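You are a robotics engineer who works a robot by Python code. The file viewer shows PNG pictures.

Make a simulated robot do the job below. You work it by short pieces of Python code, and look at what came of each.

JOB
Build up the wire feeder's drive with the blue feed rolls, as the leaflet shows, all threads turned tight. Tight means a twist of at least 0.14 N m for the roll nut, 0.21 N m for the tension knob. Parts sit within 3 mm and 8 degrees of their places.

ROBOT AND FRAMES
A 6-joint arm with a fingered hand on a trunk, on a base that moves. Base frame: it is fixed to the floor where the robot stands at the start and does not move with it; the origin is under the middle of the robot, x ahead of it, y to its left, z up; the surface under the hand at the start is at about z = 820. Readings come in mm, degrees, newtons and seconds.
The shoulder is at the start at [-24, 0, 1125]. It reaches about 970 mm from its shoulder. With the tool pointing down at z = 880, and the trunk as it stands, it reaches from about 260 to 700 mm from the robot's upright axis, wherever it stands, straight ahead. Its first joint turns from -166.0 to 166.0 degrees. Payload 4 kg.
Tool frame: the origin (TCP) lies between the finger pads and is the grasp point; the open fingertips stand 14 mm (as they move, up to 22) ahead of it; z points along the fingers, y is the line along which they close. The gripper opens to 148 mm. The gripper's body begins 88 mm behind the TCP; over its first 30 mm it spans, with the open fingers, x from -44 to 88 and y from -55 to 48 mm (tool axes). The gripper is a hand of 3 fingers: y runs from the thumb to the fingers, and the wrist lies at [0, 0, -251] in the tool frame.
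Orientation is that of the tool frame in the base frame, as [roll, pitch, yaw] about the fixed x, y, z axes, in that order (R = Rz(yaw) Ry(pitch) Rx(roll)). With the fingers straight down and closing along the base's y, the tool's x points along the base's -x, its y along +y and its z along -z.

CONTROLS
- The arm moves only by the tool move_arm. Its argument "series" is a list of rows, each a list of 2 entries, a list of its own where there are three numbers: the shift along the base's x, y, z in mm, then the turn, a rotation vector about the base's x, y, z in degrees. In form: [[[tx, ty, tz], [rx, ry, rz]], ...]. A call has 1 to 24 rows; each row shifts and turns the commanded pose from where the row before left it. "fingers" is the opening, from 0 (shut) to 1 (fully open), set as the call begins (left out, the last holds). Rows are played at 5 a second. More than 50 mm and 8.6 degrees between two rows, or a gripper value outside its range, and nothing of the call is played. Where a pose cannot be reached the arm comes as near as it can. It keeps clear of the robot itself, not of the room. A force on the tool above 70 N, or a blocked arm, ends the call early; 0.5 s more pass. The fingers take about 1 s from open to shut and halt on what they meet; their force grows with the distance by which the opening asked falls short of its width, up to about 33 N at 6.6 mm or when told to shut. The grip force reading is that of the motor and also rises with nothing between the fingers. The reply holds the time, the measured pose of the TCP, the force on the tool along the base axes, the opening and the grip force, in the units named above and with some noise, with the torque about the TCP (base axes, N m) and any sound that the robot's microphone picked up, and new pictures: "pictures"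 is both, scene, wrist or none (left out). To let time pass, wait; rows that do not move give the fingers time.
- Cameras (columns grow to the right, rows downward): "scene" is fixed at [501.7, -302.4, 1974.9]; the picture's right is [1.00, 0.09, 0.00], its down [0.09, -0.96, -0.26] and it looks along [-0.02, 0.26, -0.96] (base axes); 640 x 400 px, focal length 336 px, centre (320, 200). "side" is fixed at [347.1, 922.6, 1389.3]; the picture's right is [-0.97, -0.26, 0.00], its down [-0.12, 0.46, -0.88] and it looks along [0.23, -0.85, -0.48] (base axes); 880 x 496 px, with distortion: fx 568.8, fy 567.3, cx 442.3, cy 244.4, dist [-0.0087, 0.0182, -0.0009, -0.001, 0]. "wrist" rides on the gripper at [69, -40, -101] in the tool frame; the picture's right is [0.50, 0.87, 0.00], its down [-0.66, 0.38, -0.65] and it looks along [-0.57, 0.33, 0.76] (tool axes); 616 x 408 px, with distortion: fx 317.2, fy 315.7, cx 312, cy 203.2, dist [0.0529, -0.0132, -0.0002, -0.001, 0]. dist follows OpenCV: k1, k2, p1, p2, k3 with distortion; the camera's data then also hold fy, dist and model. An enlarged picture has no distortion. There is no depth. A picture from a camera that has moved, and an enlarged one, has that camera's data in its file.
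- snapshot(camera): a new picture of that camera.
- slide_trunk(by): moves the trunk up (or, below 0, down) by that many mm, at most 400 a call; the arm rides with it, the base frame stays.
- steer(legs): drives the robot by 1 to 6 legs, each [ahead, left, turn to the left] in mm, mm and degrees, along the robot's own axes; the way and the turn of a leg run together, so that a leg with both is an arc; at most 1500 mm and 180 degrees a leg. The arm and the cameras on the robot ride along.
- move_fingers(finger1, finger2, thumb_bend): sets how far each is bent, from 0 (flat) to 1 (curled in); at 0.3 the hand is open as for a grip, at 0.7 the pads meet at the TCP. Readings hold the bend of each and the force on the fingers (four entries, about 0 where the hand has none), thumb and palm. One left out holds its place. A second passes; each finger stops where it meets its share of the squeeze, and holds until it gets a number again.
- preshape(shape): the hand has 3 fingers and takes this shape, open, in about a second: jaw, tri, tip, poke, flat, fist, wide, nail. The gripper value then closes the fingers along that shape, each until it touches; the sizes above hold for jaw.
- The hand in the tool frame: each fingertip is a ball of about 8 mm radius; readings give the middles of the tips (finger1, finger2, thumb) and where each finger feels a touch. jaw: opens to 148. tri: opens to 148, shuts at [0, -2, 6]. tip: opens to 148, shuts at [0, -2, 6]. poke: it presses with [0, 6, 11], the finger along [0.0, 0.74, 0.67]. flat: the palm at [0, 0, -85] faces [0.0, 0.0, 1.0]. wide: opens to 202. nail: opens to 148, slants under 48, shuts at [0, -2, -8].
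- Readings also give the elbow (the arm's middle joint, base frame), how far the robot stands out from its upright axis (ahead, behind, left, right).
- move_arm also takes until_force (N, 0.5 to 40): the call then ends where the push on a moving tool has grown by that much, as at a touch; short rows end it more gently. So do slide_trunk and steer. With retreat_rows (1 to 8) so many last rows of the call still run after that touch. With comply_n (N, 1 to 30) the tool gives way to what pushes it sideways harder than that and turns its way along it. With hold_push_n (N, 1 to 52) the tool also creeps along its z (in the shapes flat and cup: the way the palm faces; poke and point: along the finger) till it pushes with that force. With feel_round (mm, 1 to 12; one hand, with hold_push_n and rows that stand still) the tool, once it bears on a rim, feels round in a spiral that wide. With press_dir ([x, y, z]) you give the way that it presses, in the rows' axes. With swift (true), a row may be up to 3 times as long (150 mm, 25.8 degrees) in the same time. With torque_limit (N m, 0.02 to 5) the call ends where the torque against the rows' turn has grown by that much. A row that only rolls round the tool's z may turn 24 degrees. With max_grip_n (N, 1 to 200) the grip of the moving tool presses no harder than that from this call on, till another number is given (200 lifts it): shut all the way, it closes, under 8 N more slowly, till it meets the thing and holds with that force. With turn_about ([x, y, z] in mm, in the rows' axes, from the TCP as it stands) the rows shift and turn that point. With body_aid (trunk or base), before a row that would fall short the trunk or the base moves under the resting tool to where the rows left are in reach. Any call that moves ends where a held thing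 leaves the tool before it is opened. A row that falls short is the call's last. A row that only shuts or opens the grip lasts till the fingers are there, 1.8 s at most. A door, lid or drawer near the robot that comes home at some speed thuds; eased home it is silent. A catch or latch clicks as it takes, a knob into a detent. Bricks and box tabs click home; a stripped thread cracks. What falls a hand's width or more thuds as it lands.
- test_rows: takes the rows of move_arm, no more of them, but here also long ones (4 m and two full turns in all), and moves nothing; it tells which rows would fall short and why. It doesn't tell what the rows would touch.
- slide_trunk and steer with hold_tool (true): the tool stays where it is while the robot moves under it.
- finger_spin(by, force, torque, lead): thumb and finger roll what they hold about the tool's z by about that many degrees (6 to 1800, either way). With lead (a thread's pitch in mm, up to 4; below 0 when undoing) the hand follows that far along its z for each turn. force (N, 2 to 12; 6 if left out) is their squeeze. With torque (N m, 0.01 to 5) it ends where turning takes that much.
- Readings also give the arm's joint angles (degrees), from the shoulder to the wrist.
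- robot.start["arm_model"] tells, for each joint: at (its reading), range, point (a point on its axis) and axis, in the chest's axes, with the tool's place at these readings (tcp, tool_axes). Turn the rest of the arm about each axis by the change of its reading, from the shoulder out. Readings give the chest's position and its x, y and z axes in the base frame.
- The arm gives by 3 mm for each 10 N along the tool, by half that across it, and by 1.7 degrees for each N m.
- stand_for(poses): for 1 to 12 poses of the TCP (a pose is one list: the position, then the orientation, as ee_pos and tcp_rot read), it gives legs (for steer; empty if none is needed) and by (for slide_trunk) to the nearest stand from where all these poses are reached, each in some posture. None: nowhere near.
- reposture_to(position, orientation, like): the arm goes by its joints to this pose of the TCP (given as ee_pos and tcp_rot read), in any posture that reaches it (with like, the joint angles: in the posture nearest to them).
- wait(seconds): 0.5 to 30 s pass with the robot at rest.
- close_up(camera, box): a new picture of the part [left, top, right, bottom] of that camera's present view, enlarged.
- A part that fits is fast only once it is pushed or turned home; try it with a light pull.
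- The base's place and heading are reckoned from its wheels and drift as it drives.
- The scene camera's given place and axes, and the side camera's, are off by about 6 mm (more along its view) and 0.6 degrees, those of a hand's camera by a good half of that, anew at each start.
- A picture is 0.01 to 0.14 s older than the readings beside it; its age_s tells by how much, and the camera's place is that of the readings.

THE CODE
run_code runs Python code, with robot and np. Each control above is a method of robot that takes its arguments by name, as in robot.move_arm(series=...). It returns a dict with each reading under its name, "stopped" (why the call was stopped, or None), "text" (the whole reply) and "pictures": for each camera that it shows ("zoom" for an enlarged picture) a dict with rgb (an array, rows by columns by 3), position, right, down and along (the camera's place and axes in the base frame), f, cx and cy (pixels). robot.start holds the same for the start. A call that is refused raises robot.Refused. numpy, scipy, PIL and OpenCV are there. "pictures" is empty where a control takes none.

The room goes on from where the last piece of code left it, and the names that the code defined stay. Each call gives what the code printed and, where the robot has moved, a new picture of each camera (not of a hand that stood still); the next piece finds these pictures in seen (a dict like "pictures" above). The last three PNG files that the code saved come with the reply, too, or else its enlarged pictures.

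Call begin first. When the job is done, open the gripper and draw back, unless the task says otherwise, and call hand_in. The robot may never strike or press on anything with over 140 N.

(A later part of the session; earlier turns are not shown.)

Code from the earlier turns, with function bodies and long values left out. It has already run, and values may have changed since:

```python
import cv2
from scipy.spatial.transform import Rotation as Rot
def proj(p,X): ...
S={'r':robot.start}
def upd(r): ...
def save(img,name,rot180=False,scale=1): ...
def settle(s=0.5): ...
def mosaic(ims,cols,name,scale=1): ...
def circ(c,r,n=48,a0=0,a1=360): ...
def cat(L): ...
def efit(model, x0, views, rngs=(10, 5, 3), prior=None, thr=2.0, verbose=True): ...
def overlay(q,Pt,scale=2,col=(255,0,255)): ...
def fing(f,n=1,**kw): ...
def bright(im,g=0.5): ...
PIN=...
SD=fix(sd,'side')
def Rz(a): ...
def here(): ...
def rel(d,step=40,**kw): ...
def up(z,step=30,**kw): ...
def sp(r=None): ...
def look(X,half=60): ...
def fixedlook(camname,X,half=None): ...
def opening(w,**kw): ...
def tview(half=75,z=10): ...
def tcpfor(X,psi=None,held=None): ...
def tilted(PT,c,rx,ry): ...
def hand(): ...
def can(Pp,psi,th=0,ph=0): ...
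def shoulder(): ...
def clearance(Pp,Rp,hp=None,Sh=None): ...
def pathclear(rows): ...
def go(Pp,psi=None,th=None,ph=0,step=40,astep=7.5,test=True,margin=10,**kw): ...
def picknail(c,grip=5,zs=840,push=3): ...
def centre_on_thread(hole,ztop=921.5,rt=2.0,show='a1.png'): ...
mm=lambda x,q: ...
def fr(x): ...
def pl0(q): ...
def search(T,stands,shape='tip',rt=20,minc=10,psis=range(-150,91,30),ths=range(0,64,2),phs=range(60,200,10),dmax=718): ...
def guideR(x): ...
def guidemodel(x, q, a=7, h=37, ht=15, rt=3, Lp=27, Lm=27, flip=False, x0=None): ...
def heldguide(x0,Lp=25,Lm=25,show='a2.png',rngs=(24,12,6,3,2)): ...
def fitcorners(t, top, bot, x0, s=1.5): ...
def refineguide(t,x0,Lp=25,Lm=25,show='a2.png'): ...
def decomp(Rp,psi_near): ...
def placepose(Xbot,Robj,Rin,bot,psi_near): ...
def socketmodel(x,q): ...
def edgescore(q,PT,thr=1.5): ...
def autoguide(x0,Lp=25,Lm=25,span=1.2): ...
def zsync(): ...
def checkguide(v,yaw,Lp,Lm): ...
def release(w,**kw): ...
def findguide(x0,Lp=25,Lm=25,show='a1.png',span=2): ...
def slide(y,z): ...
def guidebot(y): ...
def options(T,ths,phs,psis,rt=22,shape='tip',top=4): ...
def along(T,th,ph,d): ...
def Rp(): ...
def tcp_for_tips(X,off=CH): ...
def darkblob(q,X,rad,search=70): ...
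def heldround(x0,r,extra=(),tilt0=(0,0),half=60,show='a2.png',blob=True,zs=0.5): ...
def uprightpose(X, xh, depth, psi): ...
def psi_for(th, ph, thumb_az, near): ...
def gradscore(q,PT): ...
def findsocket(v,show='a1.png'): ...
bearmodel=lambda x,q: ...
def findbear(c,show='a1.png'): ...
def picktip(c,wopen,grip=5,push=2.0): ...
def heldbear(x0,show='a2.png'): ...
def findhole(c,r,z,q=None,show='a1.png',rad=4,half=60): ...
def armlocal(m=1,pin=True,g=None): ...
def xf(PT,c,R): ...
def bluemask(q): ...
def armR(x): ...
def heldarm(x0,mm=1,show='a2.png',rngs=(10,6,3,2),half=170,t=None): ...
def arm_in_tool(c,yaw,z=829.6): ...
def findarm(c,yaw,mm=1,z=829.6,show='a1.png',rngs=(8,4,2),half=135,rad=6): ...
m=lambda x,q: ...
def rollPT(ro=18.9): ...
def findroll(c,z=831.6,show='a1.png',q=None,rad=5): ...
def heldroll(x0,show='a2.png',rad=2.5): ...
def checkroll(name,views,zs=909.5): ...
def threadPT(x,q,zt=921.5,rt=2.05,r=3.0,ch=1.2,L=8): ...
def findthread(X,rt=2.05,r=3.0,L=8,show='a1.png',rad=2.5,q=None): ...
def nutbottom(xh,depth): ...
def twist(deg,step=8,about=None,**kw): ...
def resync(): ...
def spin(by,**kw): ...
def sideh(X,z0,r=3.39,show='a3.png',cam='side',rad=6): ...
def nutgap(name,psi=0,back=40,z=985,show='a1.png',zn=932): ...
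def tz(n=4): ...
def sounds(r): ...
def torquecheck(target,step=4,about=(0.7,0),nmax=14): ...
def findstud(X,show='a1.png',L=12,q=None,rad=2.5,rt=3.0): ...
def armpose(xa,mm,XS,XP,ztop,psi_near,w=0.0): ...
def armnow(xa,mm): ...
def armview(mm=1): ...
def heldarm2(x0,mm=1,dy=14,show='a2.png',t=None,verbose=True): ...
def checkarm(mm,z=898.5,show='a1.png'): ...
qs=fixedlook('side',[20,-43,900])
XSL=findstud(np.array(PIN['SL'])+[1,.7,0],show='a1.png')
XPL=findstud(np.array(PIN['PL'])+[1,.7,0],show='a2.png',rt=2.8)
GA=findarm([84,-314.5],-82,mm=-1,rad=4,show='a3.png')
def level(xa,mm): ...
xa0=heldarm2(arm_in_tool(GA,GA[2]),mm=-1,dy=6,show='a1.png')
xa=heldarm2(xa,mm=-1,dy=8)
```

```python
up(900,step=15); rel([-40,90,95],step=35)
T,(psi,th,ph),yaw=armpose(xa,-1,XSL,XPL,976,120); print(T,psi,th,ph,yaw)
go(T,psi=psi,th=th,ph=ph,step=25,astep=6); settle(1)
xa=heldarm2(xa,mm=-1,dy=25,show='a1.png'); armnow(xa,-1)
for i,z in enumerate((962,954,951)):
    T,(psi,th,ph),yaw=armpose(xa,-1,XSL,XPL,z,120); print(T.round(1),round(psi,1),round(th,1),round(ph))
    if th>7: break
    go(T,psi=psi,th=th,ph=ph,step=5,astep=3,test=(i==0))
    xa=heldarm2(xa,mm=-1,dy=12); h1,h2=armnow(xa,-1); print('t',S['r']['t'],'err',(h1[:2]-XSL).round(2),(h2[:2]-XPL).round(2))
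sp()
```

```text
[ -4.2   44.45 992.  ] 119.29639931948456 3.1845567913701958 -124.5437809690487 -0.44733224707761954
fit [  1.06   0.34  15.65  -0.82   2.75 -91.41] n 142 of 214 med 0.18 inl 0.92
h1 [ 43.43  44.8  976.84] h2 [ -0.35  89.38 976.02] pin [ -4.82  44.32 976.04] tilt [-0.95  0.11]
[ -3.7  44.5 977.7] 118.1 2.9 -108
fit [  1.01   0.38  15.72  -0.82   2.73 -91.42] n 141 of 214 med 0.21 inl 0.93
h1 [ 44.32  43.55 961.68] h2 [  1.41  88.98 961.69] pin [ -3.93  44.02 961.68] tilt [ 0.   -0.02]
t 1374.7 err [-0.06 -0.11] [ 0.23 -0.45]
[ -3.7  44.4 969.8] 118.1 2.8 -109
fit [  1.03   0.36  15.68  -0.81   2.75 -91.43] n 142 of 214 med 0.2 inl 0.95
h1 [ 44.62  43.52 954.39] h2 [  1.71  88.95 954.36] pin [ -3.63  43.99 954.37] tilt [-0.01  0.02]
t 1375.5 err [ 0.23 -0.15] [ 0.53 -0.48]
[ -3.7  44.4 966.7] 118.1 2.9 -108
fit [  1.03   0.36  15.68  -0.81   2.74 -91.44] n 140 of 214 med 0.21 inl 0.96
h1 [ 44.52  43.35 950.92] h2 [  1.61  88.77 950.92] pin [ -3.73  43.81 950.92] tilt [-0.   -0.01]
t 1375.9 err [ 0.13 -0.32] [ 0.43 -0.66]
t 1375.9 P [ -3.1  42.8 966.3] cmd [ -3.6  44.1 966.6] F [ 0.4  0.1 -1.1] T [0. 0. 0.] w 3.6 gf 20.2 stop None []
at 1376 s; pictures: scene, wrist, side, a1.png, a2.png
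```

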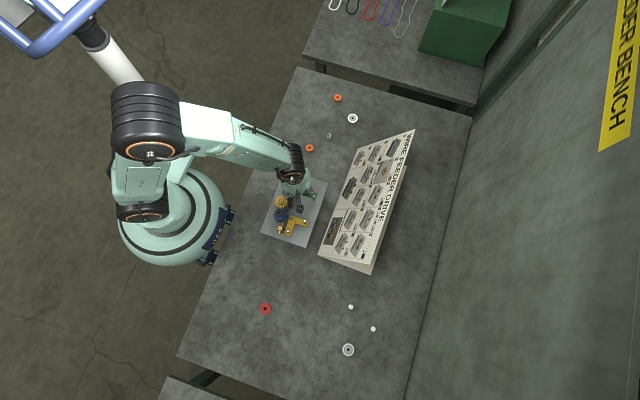

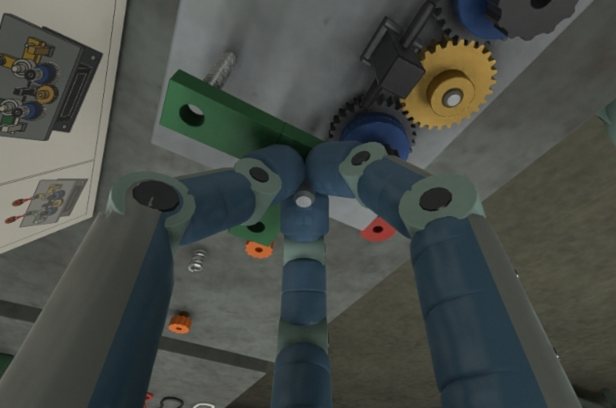

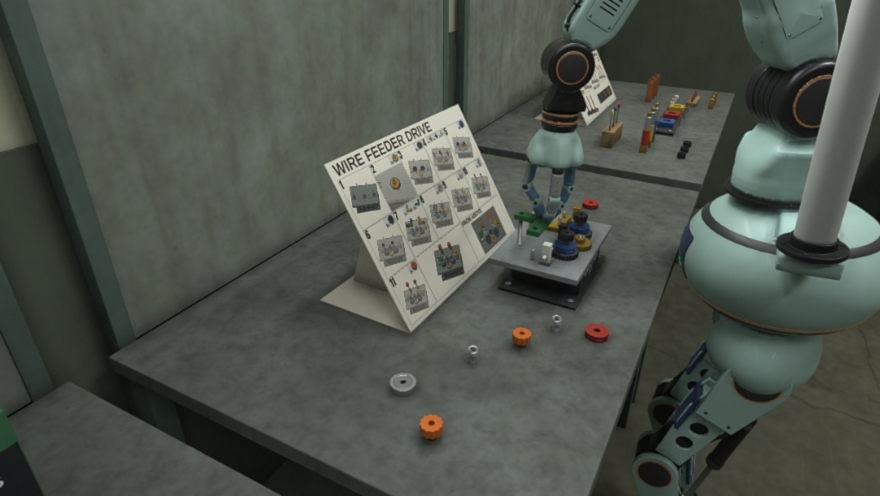

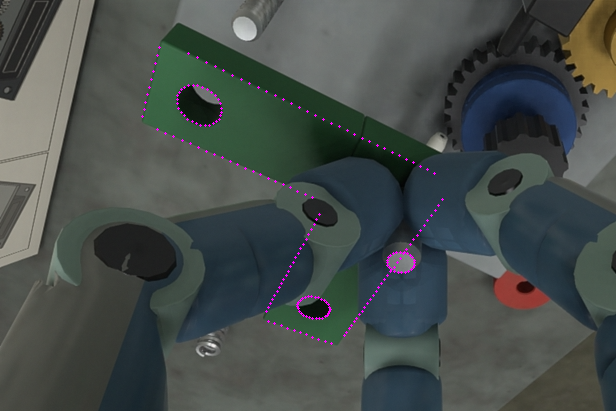

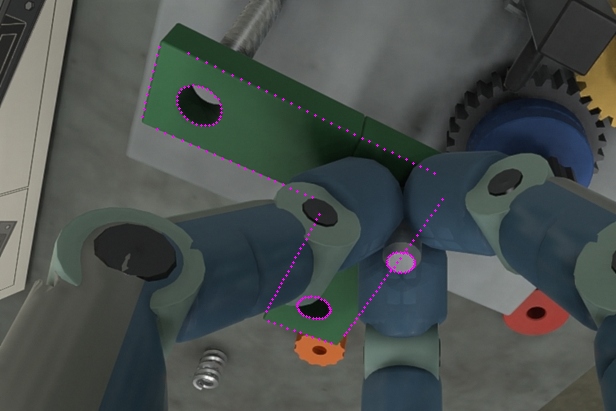

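```python
ok=True
for dz in (5,8,15,6,9):
    r=rel([0,0,-dz],step=1.7,until_force=2.5); xa=heldarm2(xa,mm=-1,dy=6); h1,h2=armnow(xa,-1); sp()
    if r['stopped'] or abs(h1[2]-h2[2])>2.0 or np.linalg.norm(h2[:2]-XPL)>1.4: ok=False; break
print(ok)
qs=fixedlook('side',[20,43,920]); save(qs['rgb'],'a3.png')
```

```text
fit [  1.     0.42  15.68  -1.15   2.79 -91.13] n 142 of 214 med 0.22 inl 0.95
h1 [ 44.45  43.15 945.72] h2 [  1.79  88.8  945.95] pin [ -3.8   43.87 946.  ] tilt [0.34 0.03]
t 1377.0 P [ -3.6  44.2 962.1] cmd [ -3.6  44.1 961.7] F [-0.5 -0.8 -0.2] T [-0.02 -0.    0.01] w 3.6 gf 19.4 stop None []
fit [  1.02   0.35  15.74  -1.31   2.81 -91.42] n 138 of 214 med 0.18 inl 0.93
h1 [ 44.83  43.42 937.69] h2 [  1.93  88.86 938.03] pin [ -3.42  43.9  938.11] tilt [0.5  0.04]
t 1378.3 P [ -1.7  44.4 954.8] cmd [ -3.3  44.2 953.9] F [-1.  -0.1 -1.2] T [-0.01 -0.02 -0.03] w 3.7 gf 19.7 stop None []
fit [  1.06   0.37  15.69  -1.35   2.81 -91.41] n 136 of 214 med 0.22 inl 0.88
h1 [ 44.85  43.4  922.76] h2 [  1.96  88.84 923.13] pin [ -3.39  43.88 923.22] tilt [0.54 0.04]
t 1380.4 P [ -2.9  44.4 939.3] cmd [ -3.2  44.2 938.9] F [-0.1 -0.2 -0.5] T [-0.01  0.04  0.  ] w 3.7 gf 20.5 stop None []
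fit [  1.16   0.33  15.64  -1.29   2.78 -91.45] n 139 of 214 med 0.24 inl 0.85
h1 [ 44.97  43.38 916.77] h2 [  2.06  88.8  917.12] pin [ -3.27  43.83 917.17] tilt [0.48 0.01]
t 1381.5 P [ -2.6  44.6 932.3] cmd [ -3.1  44.2 932.9] F [ 0.3 -0.  -0.2] T [0.   0.03 0.01] w 3.7 gf 20.3 stop None []
fit [  1.16   0.35  15.72  -1.2    2.82 -91.47] n 124 of 214 med 0.34 inl 0.81
h1 [ 45.04  43.48 907.61] h2 [  2.1   88.88 907.85] pin [ -3.21  43.92 907.94] tilt [0.39 0.06]
t 1383.1 P [ -2.5  44.9 922.6] cmd [ -3.1  44.3 923.7] F [-0.2  1.1 -0.4] T [-0.06  0.01  0.03] w 3.7 gf 19.7 stop None []
True
at 1383 s; pictures: scene, wrist, side, a2.png, a3.png
```

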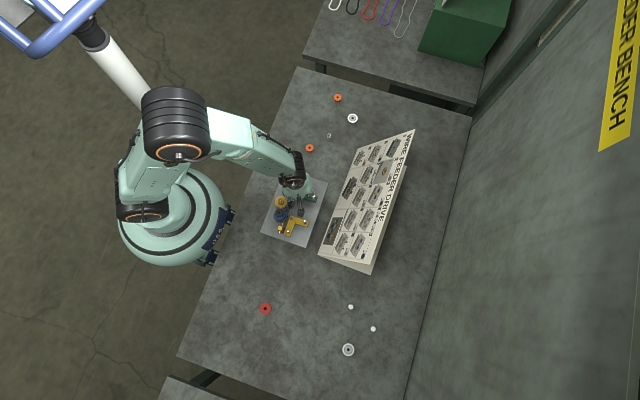

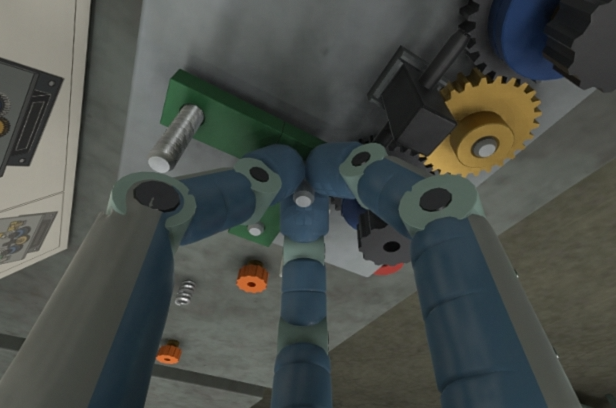

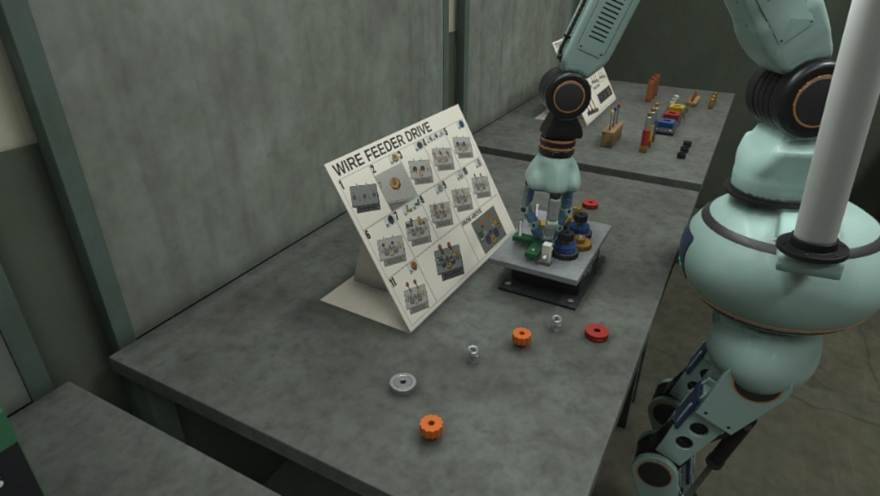

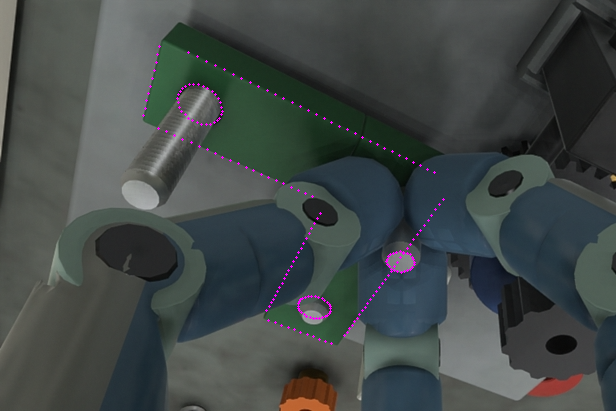

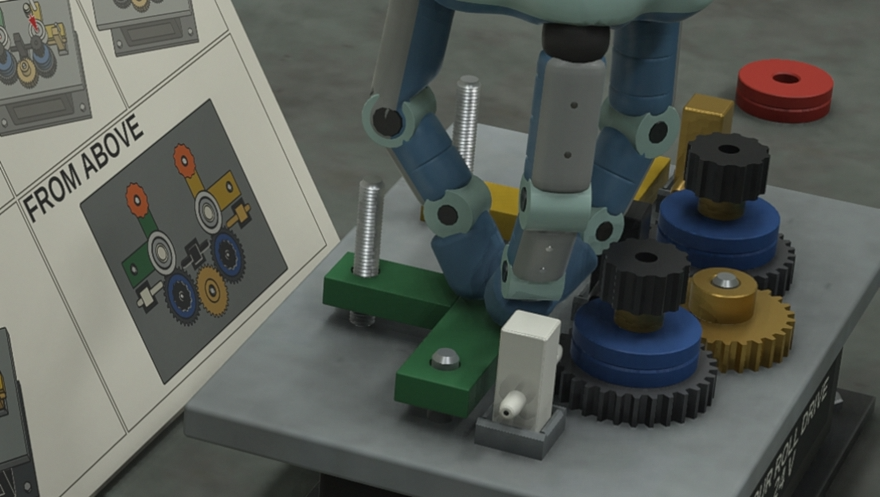

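```python
r=rel([0,0,-5],step=1.0,until_force=2.0); sp()
release(12); up(950,step=6); up(985,step=15); opening(60)
go([0,43,975],psi=100,th=0,step=15,astep=5); settle()
checkarm(-1)
qs=fixedlook('side',[20,43,900]); save(qs['rgb'],'a3.png')
```

```text
t 1384.6 P [ -4.4  43.4 918.1] cmd [ -3.2  44.2 918.6] F [-0.7 -0.3 -1.4] T [-0.02  0.01 -0.02] w 3.7 gf 19.8 stop None []
t 1386.3 P [ -4.3  45.2 918.4] cmd [ -4.3  45.2 918.4] F [-0.5  0.6  0.3] T [-0.01  0.02 -0.02] w 12.1 gf 0.0 stop None []
fit [ -4.34  45.21 897.65   0.16  -0.24  -0.68] n 191 of 214 med 0.22 inl 0.88
at 1391 s; pictures: scene, wrist, side, a1.png, a3.png
```

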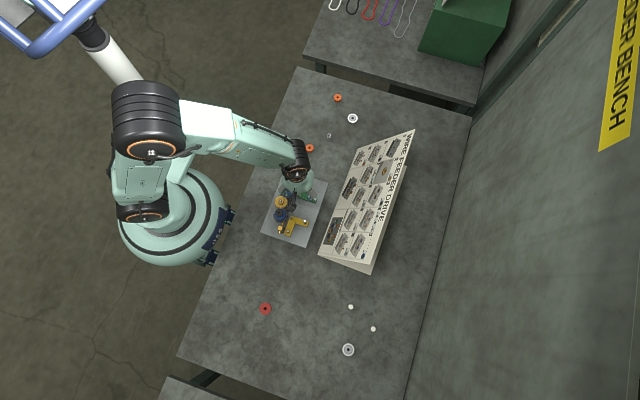

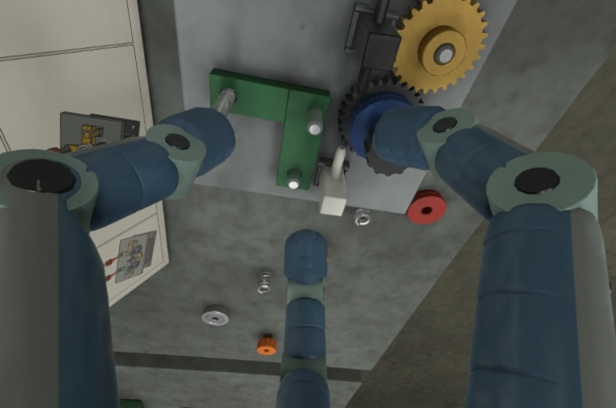

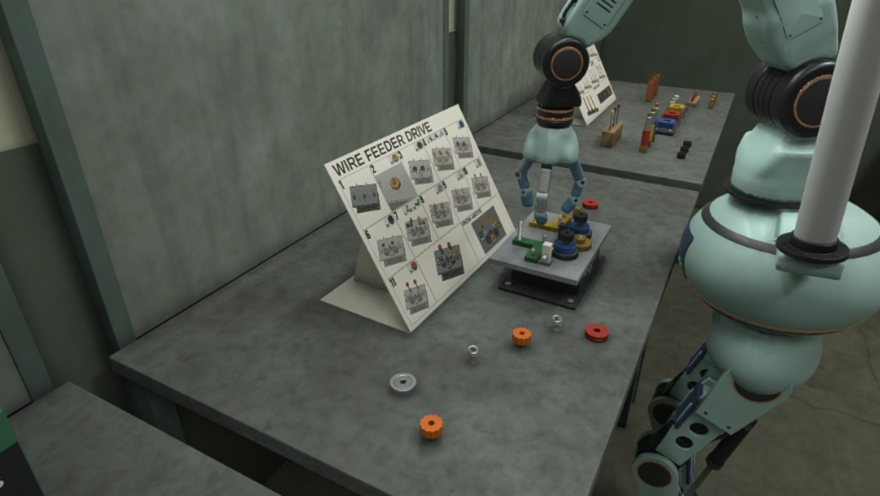

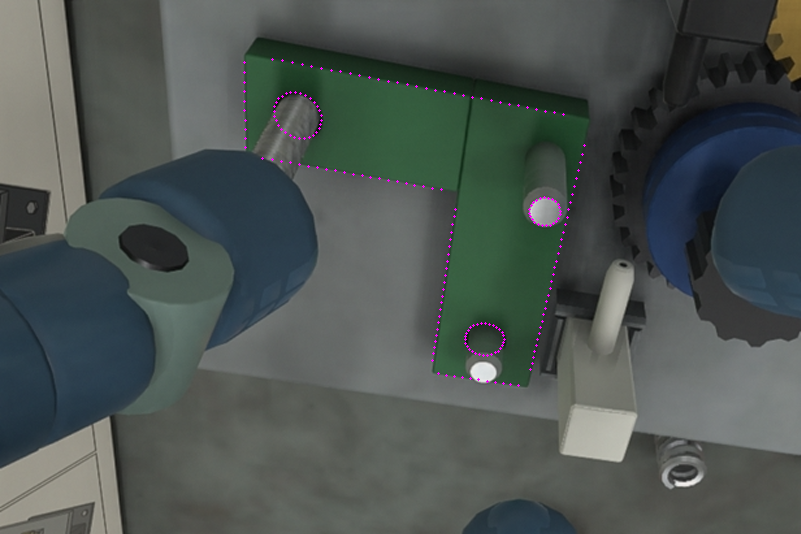

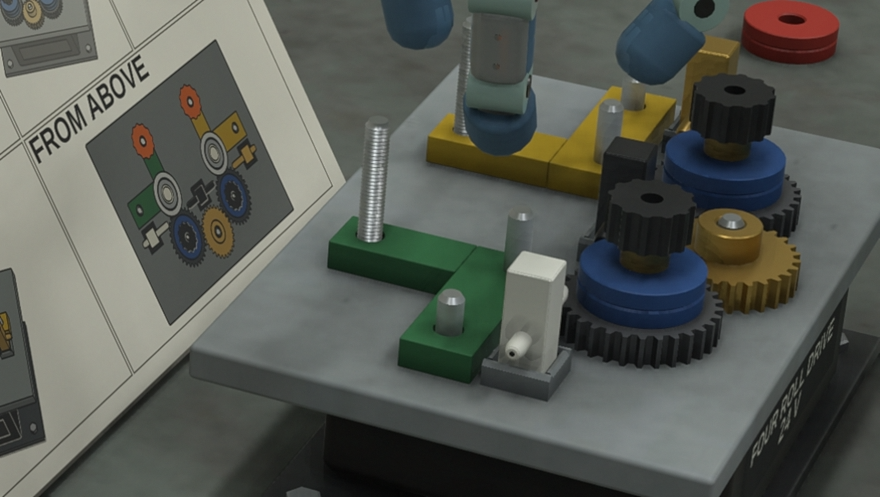

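```python
up(1000); go([-20,200,1000],psi=20,step=40,astep=8)
Xp=np.array([-20,260,980.]); d=Xp-SD['position']; az=np.degrees(np.arctan2(d[1],d[0]))+90; print(SD['position'],az)
go(Xp,psi=az); ims=[]; prof={}
for shp in ('nail','tip'):
    upd(robot.preshape(shape=shp)); opening(34.5); settle()
    e=np.array([np.cos(np.radians(az)),np.sin(np.radians(az)),0]); ft=np.array(S['r']['fingertips']); print(shp,ft)
    q=fixedlook('side',here()+e*35+[0,0,20]); prof[shp]=q
    G=np.array([here()+e*r_+[0,0,z_] for r_ in range(0,71,10) for z_ in range(-20,61,10)])
    im=overlay(q,G,1); uv=proj(q,here()+e*35+[0,0,20])[0].astype(int); ims.append(cv2.resize(im[max(0,uv[1]-170):uv[1]+170,uv[0]-170:uv[0]+170],None,fx=2.2,fy=2.2,interpolation=cv2.INTER_CUBIC))
mosaic(ims,2,'m.png')
```

```text
[-275.62  932.46 1389.46] 20.813434354367573
nail [[ 20.8  13.1  -8.5]
 [-21.1  12.   -8.3]
 [ -0.3 -25.9  -8.4]]
tip [[ 22.2  12.8   5.8]
 [-21.9  13.6   5.3]
 [  0.4 -24.9   5.8]]
at 1404 s; pictures: scene, wrist, side, m.png
```

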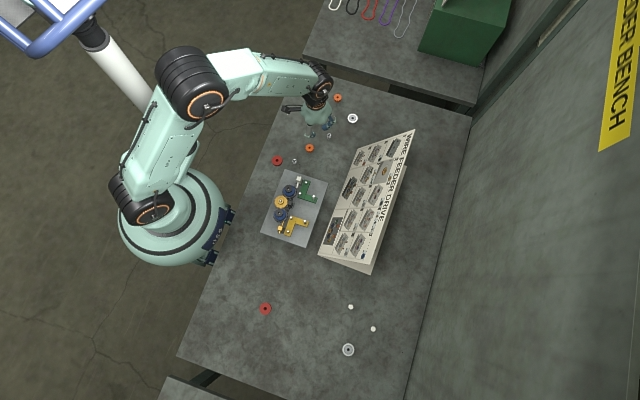

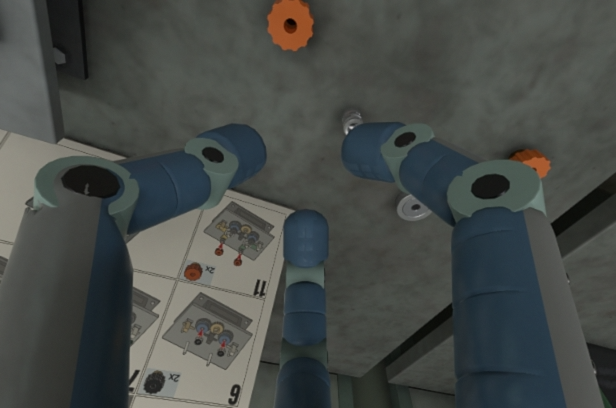

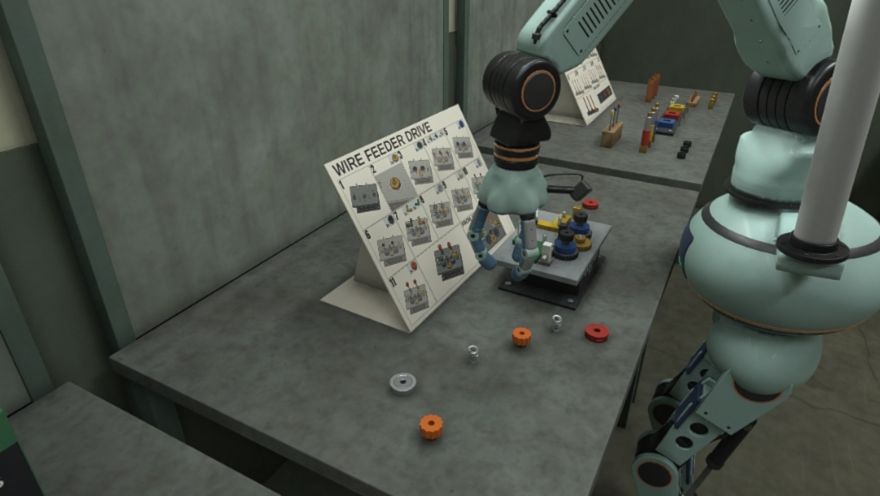

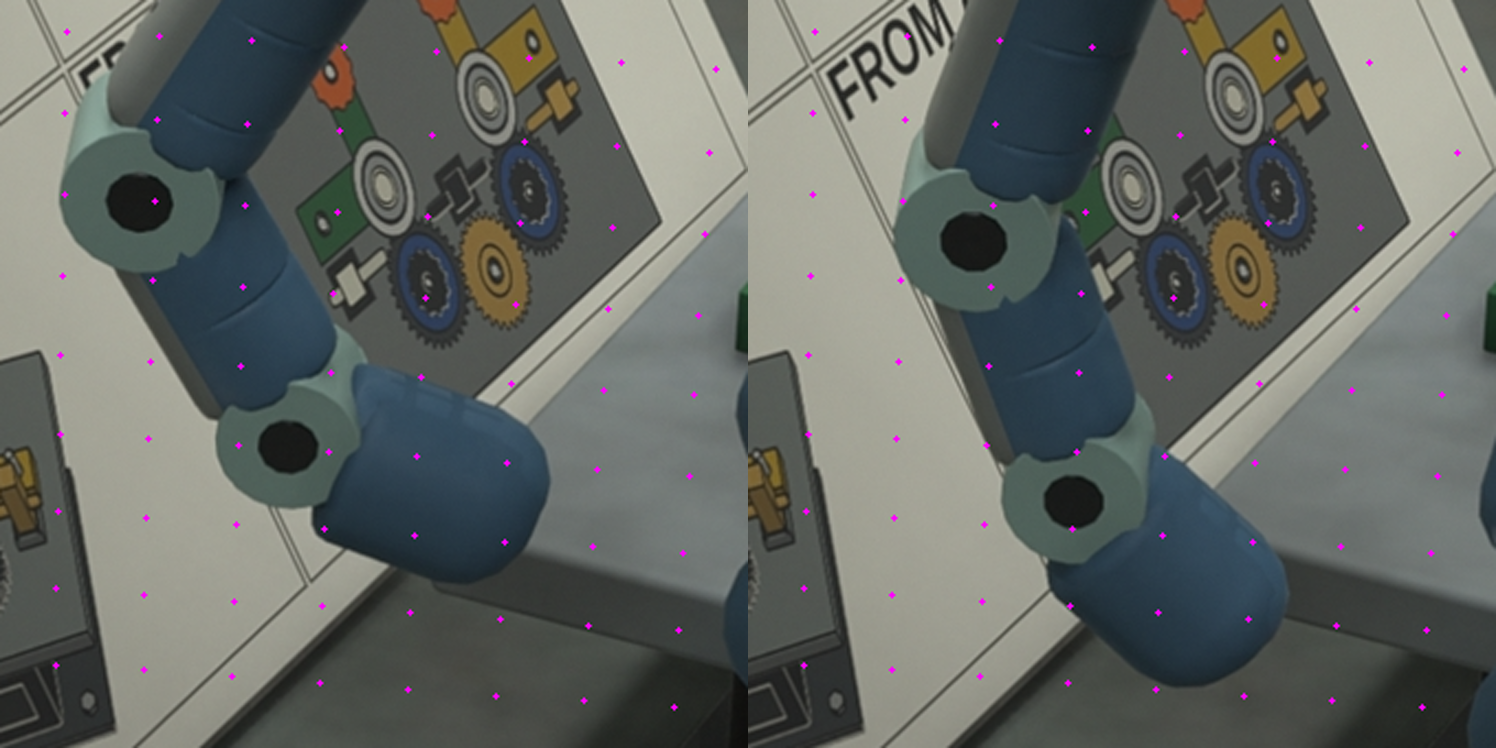

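```python
opening(50); go([-20,200,1000],psi=-20,step=40,astep=8); go([-4,44,1000],step=40); up(962,step=20); settle()
ZA=919.4
XAL=findstud([-4.0,44.4,ZA],rt=2.8,show='a1.png')
up(1000); go([0,250,1000],step=45); go([60,412,920],step=45); go([70.5,412,868],step=20); settle()
BB=findbear([70.5,412.4],show='a3.png')
```

```text
fit [-3.09 43.81] n 49 of 66 med 0.29 inl 0.92
fit [ 71.37 411.48] n 115 of 138 med 0.72 inl 0.73
at 1414 s; pictures: scene, wrist, side, a1.png, a3.png
```

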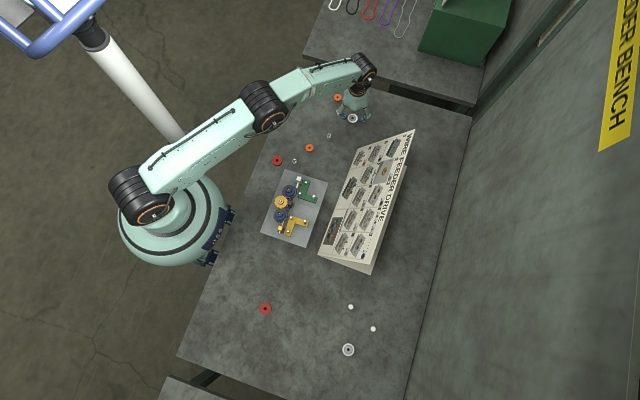

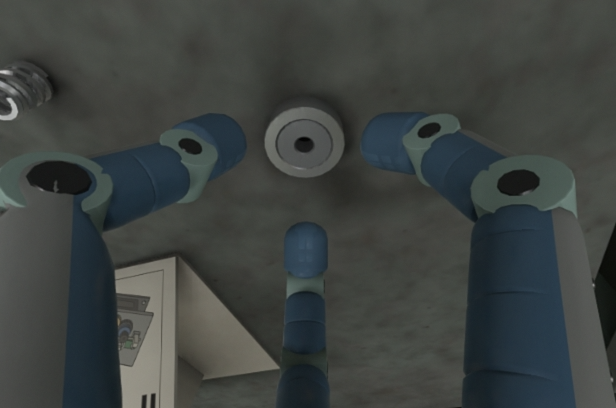

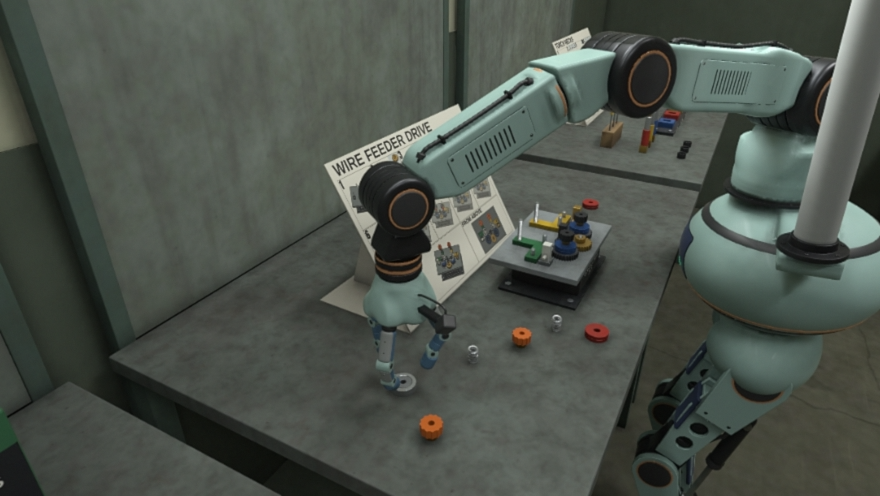

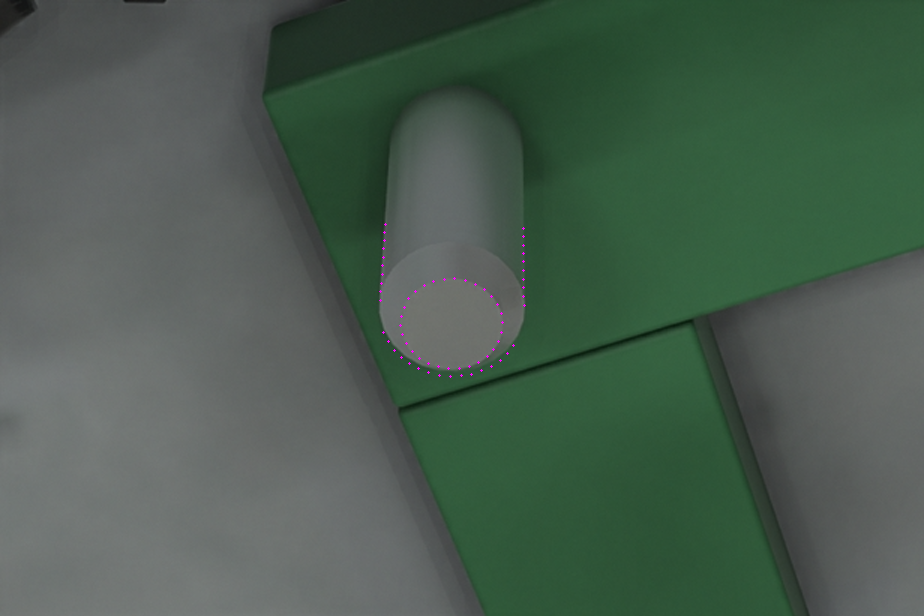

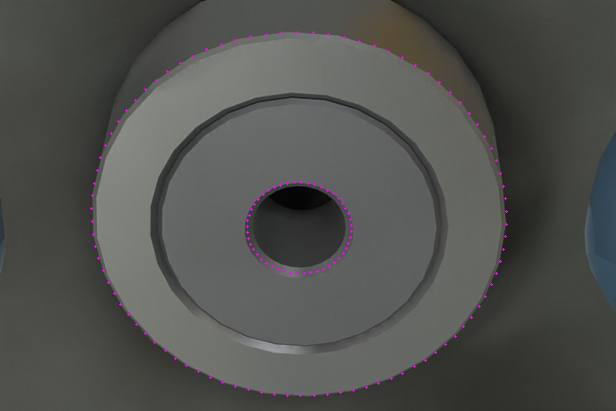

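```python
def bearPT(): return cat([circ([0,0,0],4.85,30),circ([0,0,0.6],4.25,24),circ([0,0,0.3],18.85,70),circ([0,0,0],13.45,50)])
def heldbear2(x0,show='a2.png',rad=2.5):
    t=tview(72,z=x0[2]); t['mask']=bluemask(t); PT=bearPT(); m=lambda x,q:tilted(PT,x[:3],x[3],x[4])
    t0=list(x0[3:5]) if len(x0)>3 else [0,0]
    _,a,b=max((np.minimum(gradscore(t,m([x0[0]+a,x0[1]+b,x0[2],*t0],t)),12).sum(),a,b) for a in np.arange(-rad,rad+.1,.25) for b in np.arange(-rad,rad+.1,.25))
    x=efit(m,[x0[0]+a,x0[1]+b,x0[2],*t0],[t],rngs=(6,4,2),prior=[9,9,.7,9,9],thr=0.6)
    if show: save(overlay(t,m(x,t)[0],1),show)
    return x
picktip([BB[0],BB[1]],48,grip=5,push=2.5); sp()
xh=heldbear2([0.6,-1.0,4.0],show='a1.png')
settle(2); xh=heldbear2(xh); hand()
```

```text
t 1420.8 P [ 73.7 412.  836.4] cmd [ 72.6 411.8 835.3] F [0.1 0.1 0.9] T [-0.01  0.04  0.02] w 48.8 gf 0.0 stop None []
t 1423.2 P [ 73.5 411.6 835.5] cmd [ 72.6 411.8 835.5] F [-0.4 -0.2  2.6] T [-0.03  0.01 -0.01] w 34.9 gf 4.6 stop None []
w 34.9 gf 4.6 ff [4.5, 4.1, 0.1, 0.1, 4.5, 0.0] r [24.2 23.9 24.9] z [6.4 4.9 5.2] touch [[15.2, 10.2, 6.4], [-16.5, 7.7, 4.7], [1.0, -18.8, 6.5]] F [-0.4, -0.1, 2.6]
w 35.0 gf 5.3 ff [4.0, 3.4, 0.0, 0.0, 4.3, 0.0] r [23.7 24.1 24.9] z [5.6 4.8 5.2] touch [[16.2, 9.1, 4.8], [-16.4, 8.1, 5.2], [0.8, -19.8, 5.5]] F [-0.1, -0.1, -1.2]
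t 1425.3 P [ 72.8 412.5 841.8] cmd [ 72.7 412.  842.3] F [-0.1 -0.1 -1.2] T [-0.01 -0.02 -0.04] w 35.0 gf 5.3 stop None []
fit [ 1.3  -1.32  3.56 -0.74  0.72] n 141 of 174 med 0.53 inl 0.77
fit [ 1.32 -1.44  3.5  -0.45  0.4 ] n 141 of 174 med 0.5 inl 0.77
w 35.0 gf 5.1 ff [3.6, 3.5, 0.1, 0.0, 4.3, 0.1] r [24.1 24.4 24.9] z [6.5 6.1 5.2] touch [[16.2, 9.3, 5.9], [-15.8, 7.9, 6.7], [0.4, -19.9, 6.3]] F [-0.6, -0.1, -0.6]
at 1427 s; pictures: scene, wrist, side, a1.png, a2.png
```

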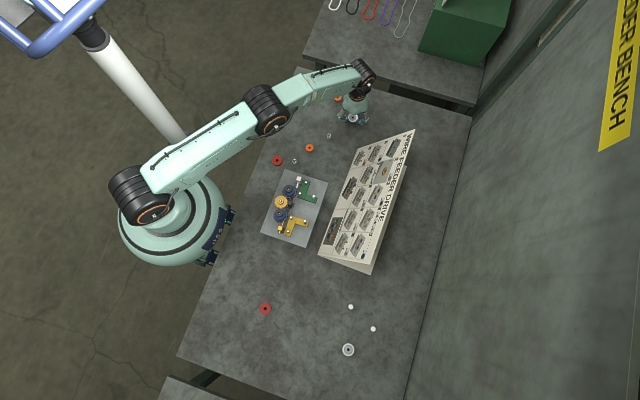

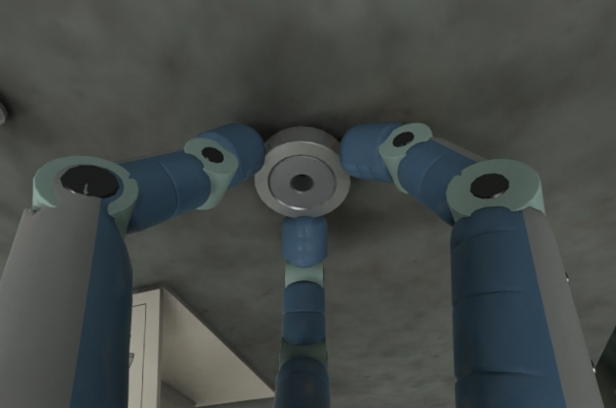

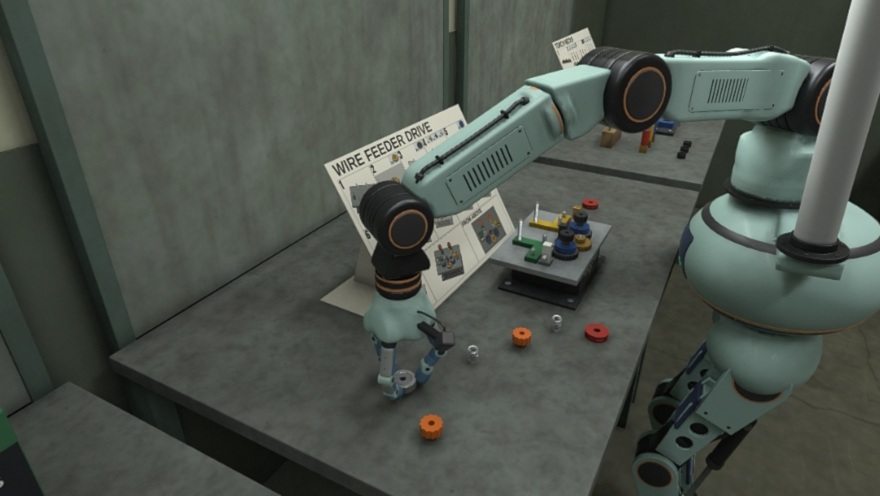

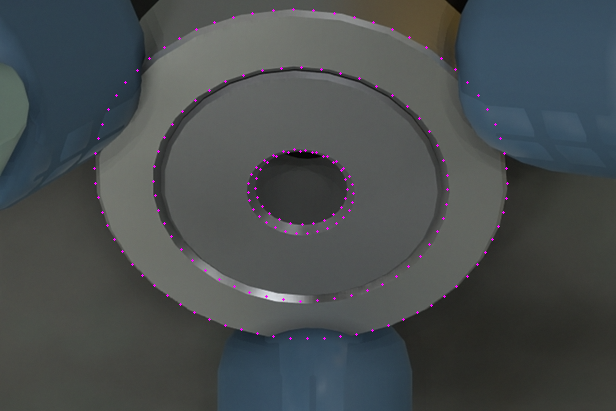

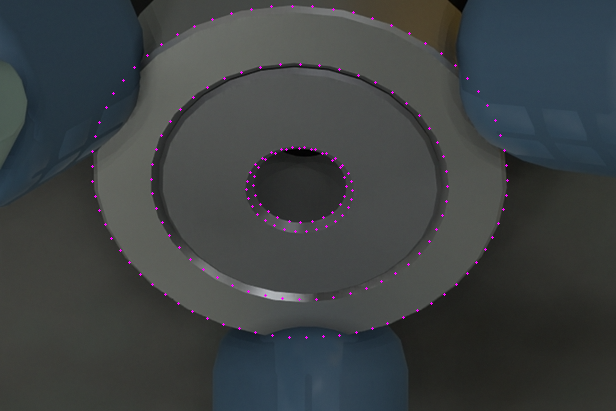

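```python
rel([-10,0,40],step=20); go([-10,220,970],step=45,test=False)
go(tcpfor([XAL[0],XAL[1],966],held=xh),step=45,test=False); settle()
xh=heldbear2(xh,show='a1.png'); hand()
assert abs(xh[2]-3.5)<1.5 and np.hypot(*xh[3:5])<3.5
b=nutbottom(xh,11); print(b)
T=tcpfor([XAL[0],XAL[1],ZA+3+b[2]],held=b); go(T,step=10,test=False)
r=rel([0,0,-8.5],step=1.0,until_force=3); sp(); hand()
xh=heldbear2(xh)
qs=fixedlook('side',[0,43,920]); save(qs['rgb'],'a3.png')
```

```text
fit [ 1.32 -1.4   3.21 -1.15  0.5 ] n 140 of 174 med 0.56 inl 0.76
w 34.6 gf 5.0 ff [3.6, 3.5, 0.0, 0.0, 4.0, 0.1] r [24.1 25.  24.9] z [6.5 5.6 5.2] touch [[16.2, 8.9, 6.2], [-15.5, 8.1, 5.8], [1.1, -19.4, 5.9]] F [-0.4, -0.3, -1.3]
[ 1.41 -1.18 14.21]
t 1434.5 P [ -0.9  43.9 928.7] cmd [ -1.3  43.6 927.9] F [-2.5  0.4  0.8] T [-0.04  0.05 -0.02] w 35.8 gf 4.9 stop None []
w 35.8 gf 4.9 ff [3.9, 2.8, 0.1, 0.0, 4.7, 0.0] r [25.  24.1 24.6] z [6.4 4.7 4.9] touch [[16.1, 8.3, 6.0], [-15.5, 7.6, 5.2], [1.4, -20.4, 5.1]] F [-2.3, 1.0, 0.8]
fit [ 1.8  -1.57  3.14  0.92  0.62] n 140 of 174 med 0.52 inl 0.72
at 1434 s; pictures: scene, wrist, side, a1.png, a2.png, a3.png
```

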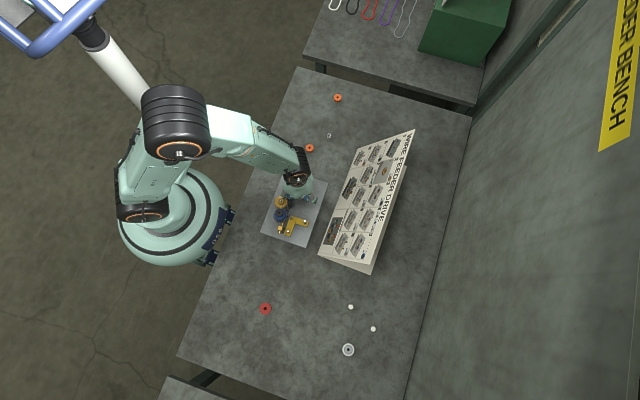

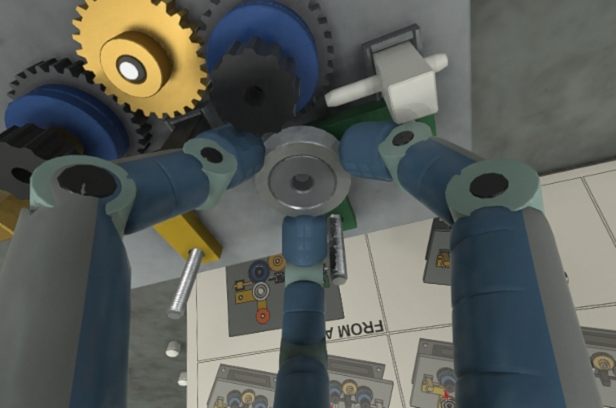

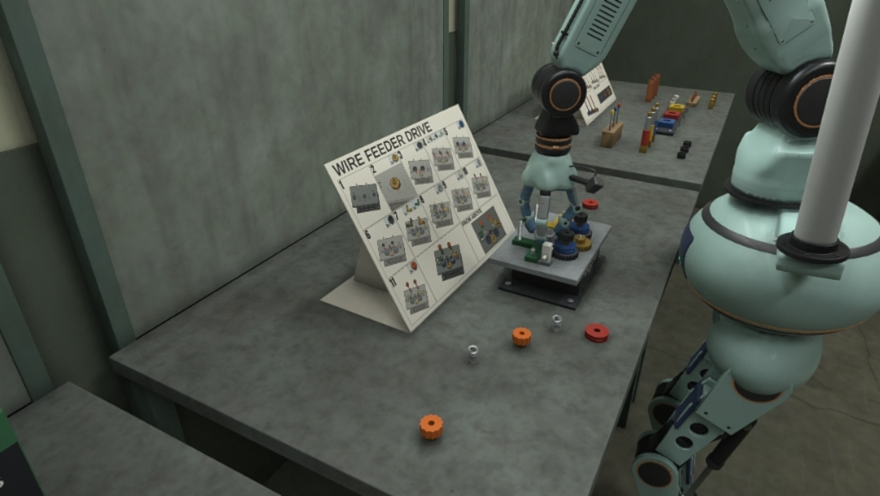

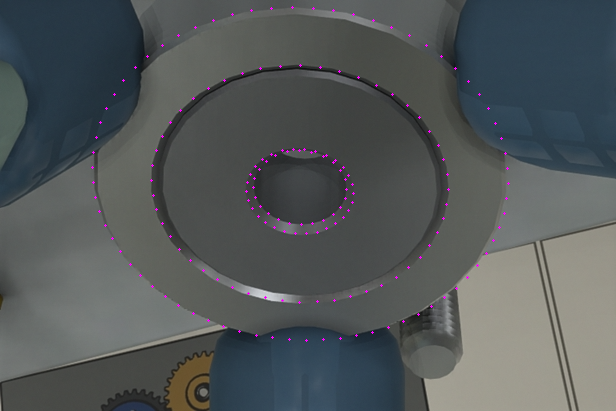

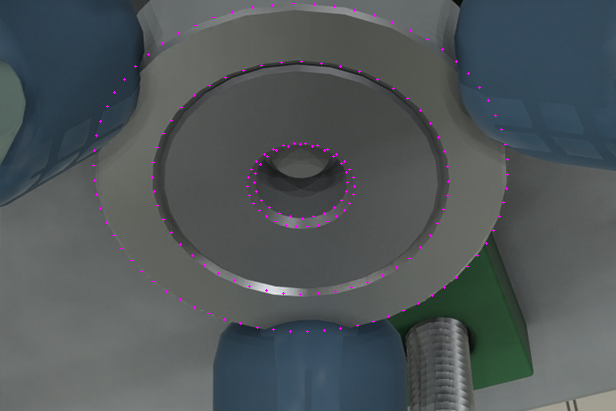

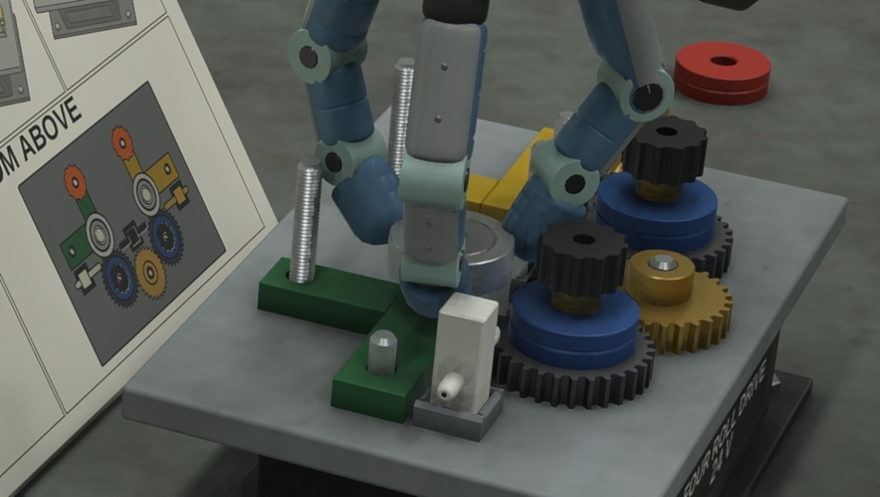

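```python
rel([-0.7,0.2,0]); r=rel([0,0,-1.5],step=0.75,until_force=2); sp()
release(41); up(965,step=8); settle()
def checkbear(X,show='a1.png',z0=909.5):
    q=look([X[0],X[1],912],70); q['mask']=bluemask(q); PT=bearPT(); PT=(PT[0][54:]*[1,1,-1],PT[1][54:])
    xs=findstud([X[0],X[1],ZA],rt=2.8,L=6,q=q,show=None)
    m=lambda x,q:tilted(PT,[xs[0]+x[3],xs[1]+x[4],x[0]],x[1],x[2])
    _,z=max((np.minimum(gradscore(q,m([z,0,0,0,0],q)),10).sum(),z) for z in np.arange(905,926,.2))
    x=efit(m,[z,0,0,0,0],[q],rngs=(6,4,2),thr=.6,prior=[9,9,9,.1,.1]); print('pin',xs,'bearing top z,tilt',x[:3])
    save(overlay(q,np.vstack([m(x,q)[0],circ([xs[0],xs[1],ZA],2.8)[0]]),1.3),show); return xs
XAL=checkbear(XAL)
qs=fixedlook('side',[0,43,910]); save(qs['rgb'],'a3.png')
```

```text
t 1435.8 P [ -2.7  45.  926.7] cmd [ -2.2  43.9 926.7] F [-0.2  0.4 -1. ] T [0.01 0.02 0.03] w 35.3 gf 4.6 stop None []
t 1437.4 P [ -2.7  45.1 926.5] cmd [ -2.7  45.1 926.5] F [0.2 0.7 0. ] T [0.03 0.04 0.03] w 42.0 gf 0.1 stop None []
fit [-2.91 44.33] n 55 of 66 med 0.2 inl 0.85
fit [911.89  -0.81   1.72  -0.37   0.6 ] n 106 of 120 med 0.49 inl 0.82
pin [-2.91 44.33] bearing top z,tilt [911.89  -0.81   1.72]
at 1439 s; pictures: scene, wrist, side, a1.png, a3.png
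```

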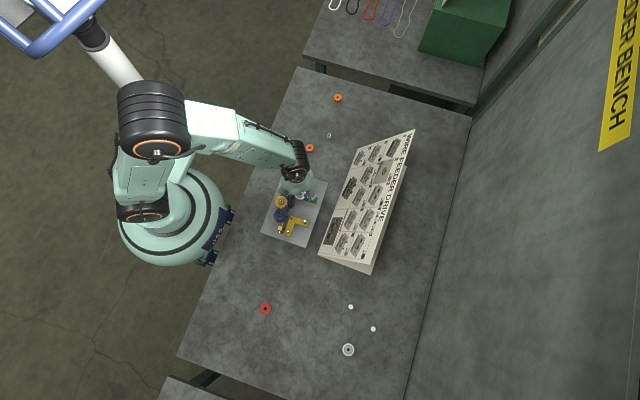

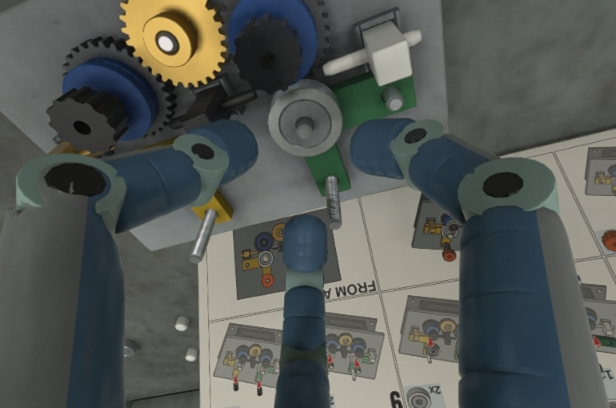

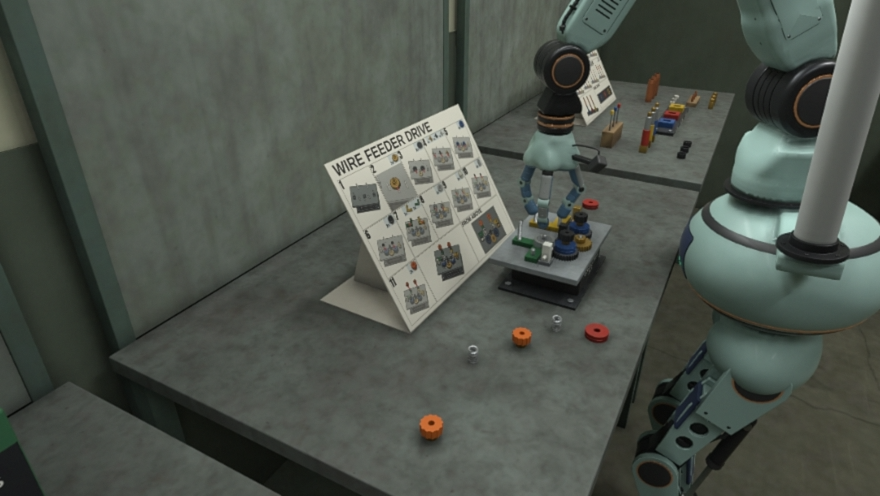

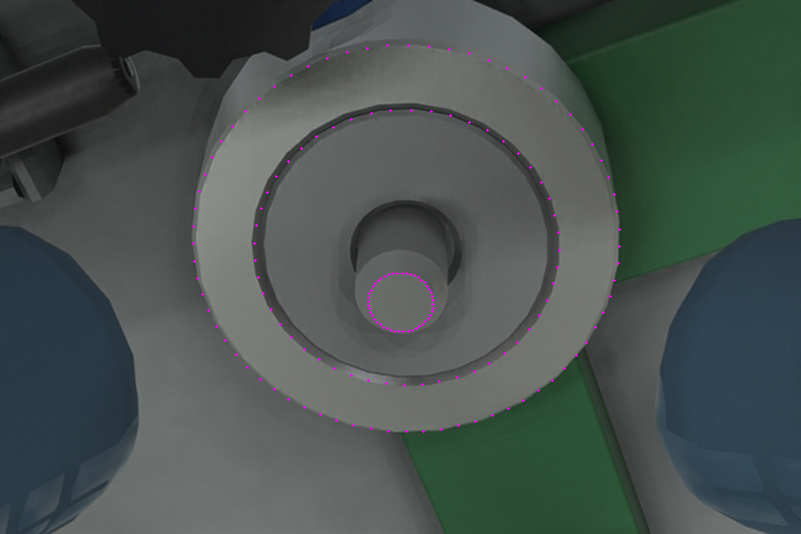

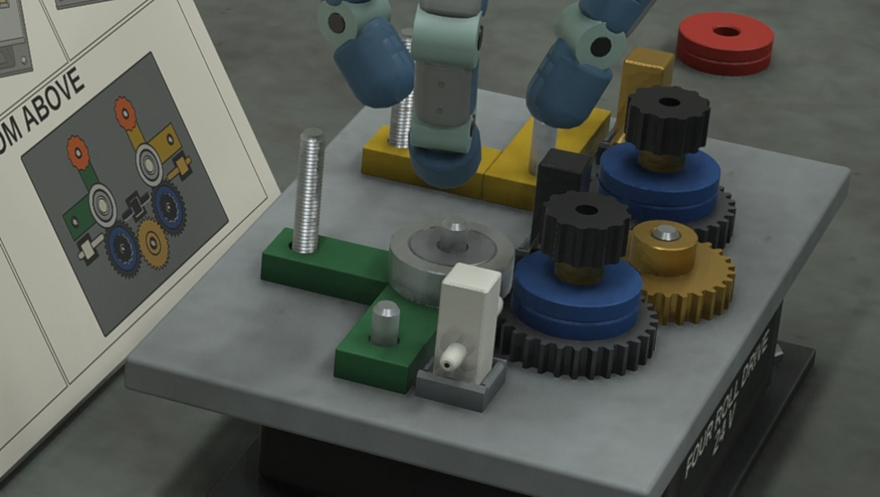

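```python
def edgeon_left(u,X,half=52,z=935,v=190,show='a1.png'):
    up(995); opening(120); go([u,v,995],psi=-90,th=0,step=35,astep=8); go([u,v,z],psi=-90,th=45,ph=90,step=20,astep=6); settle()
    q=look(X,half); save(cv2.resize(bright(q['rgb'],.75)[::-1,::-1],None,fx=2,fy=2,interpolation=cv2.INTER_CUBIC),show); return q
q=edgeon_left(25,[-4,44,908])
```

```text
at 1446 s; pictures: scene, wrist, side, a1.png
```

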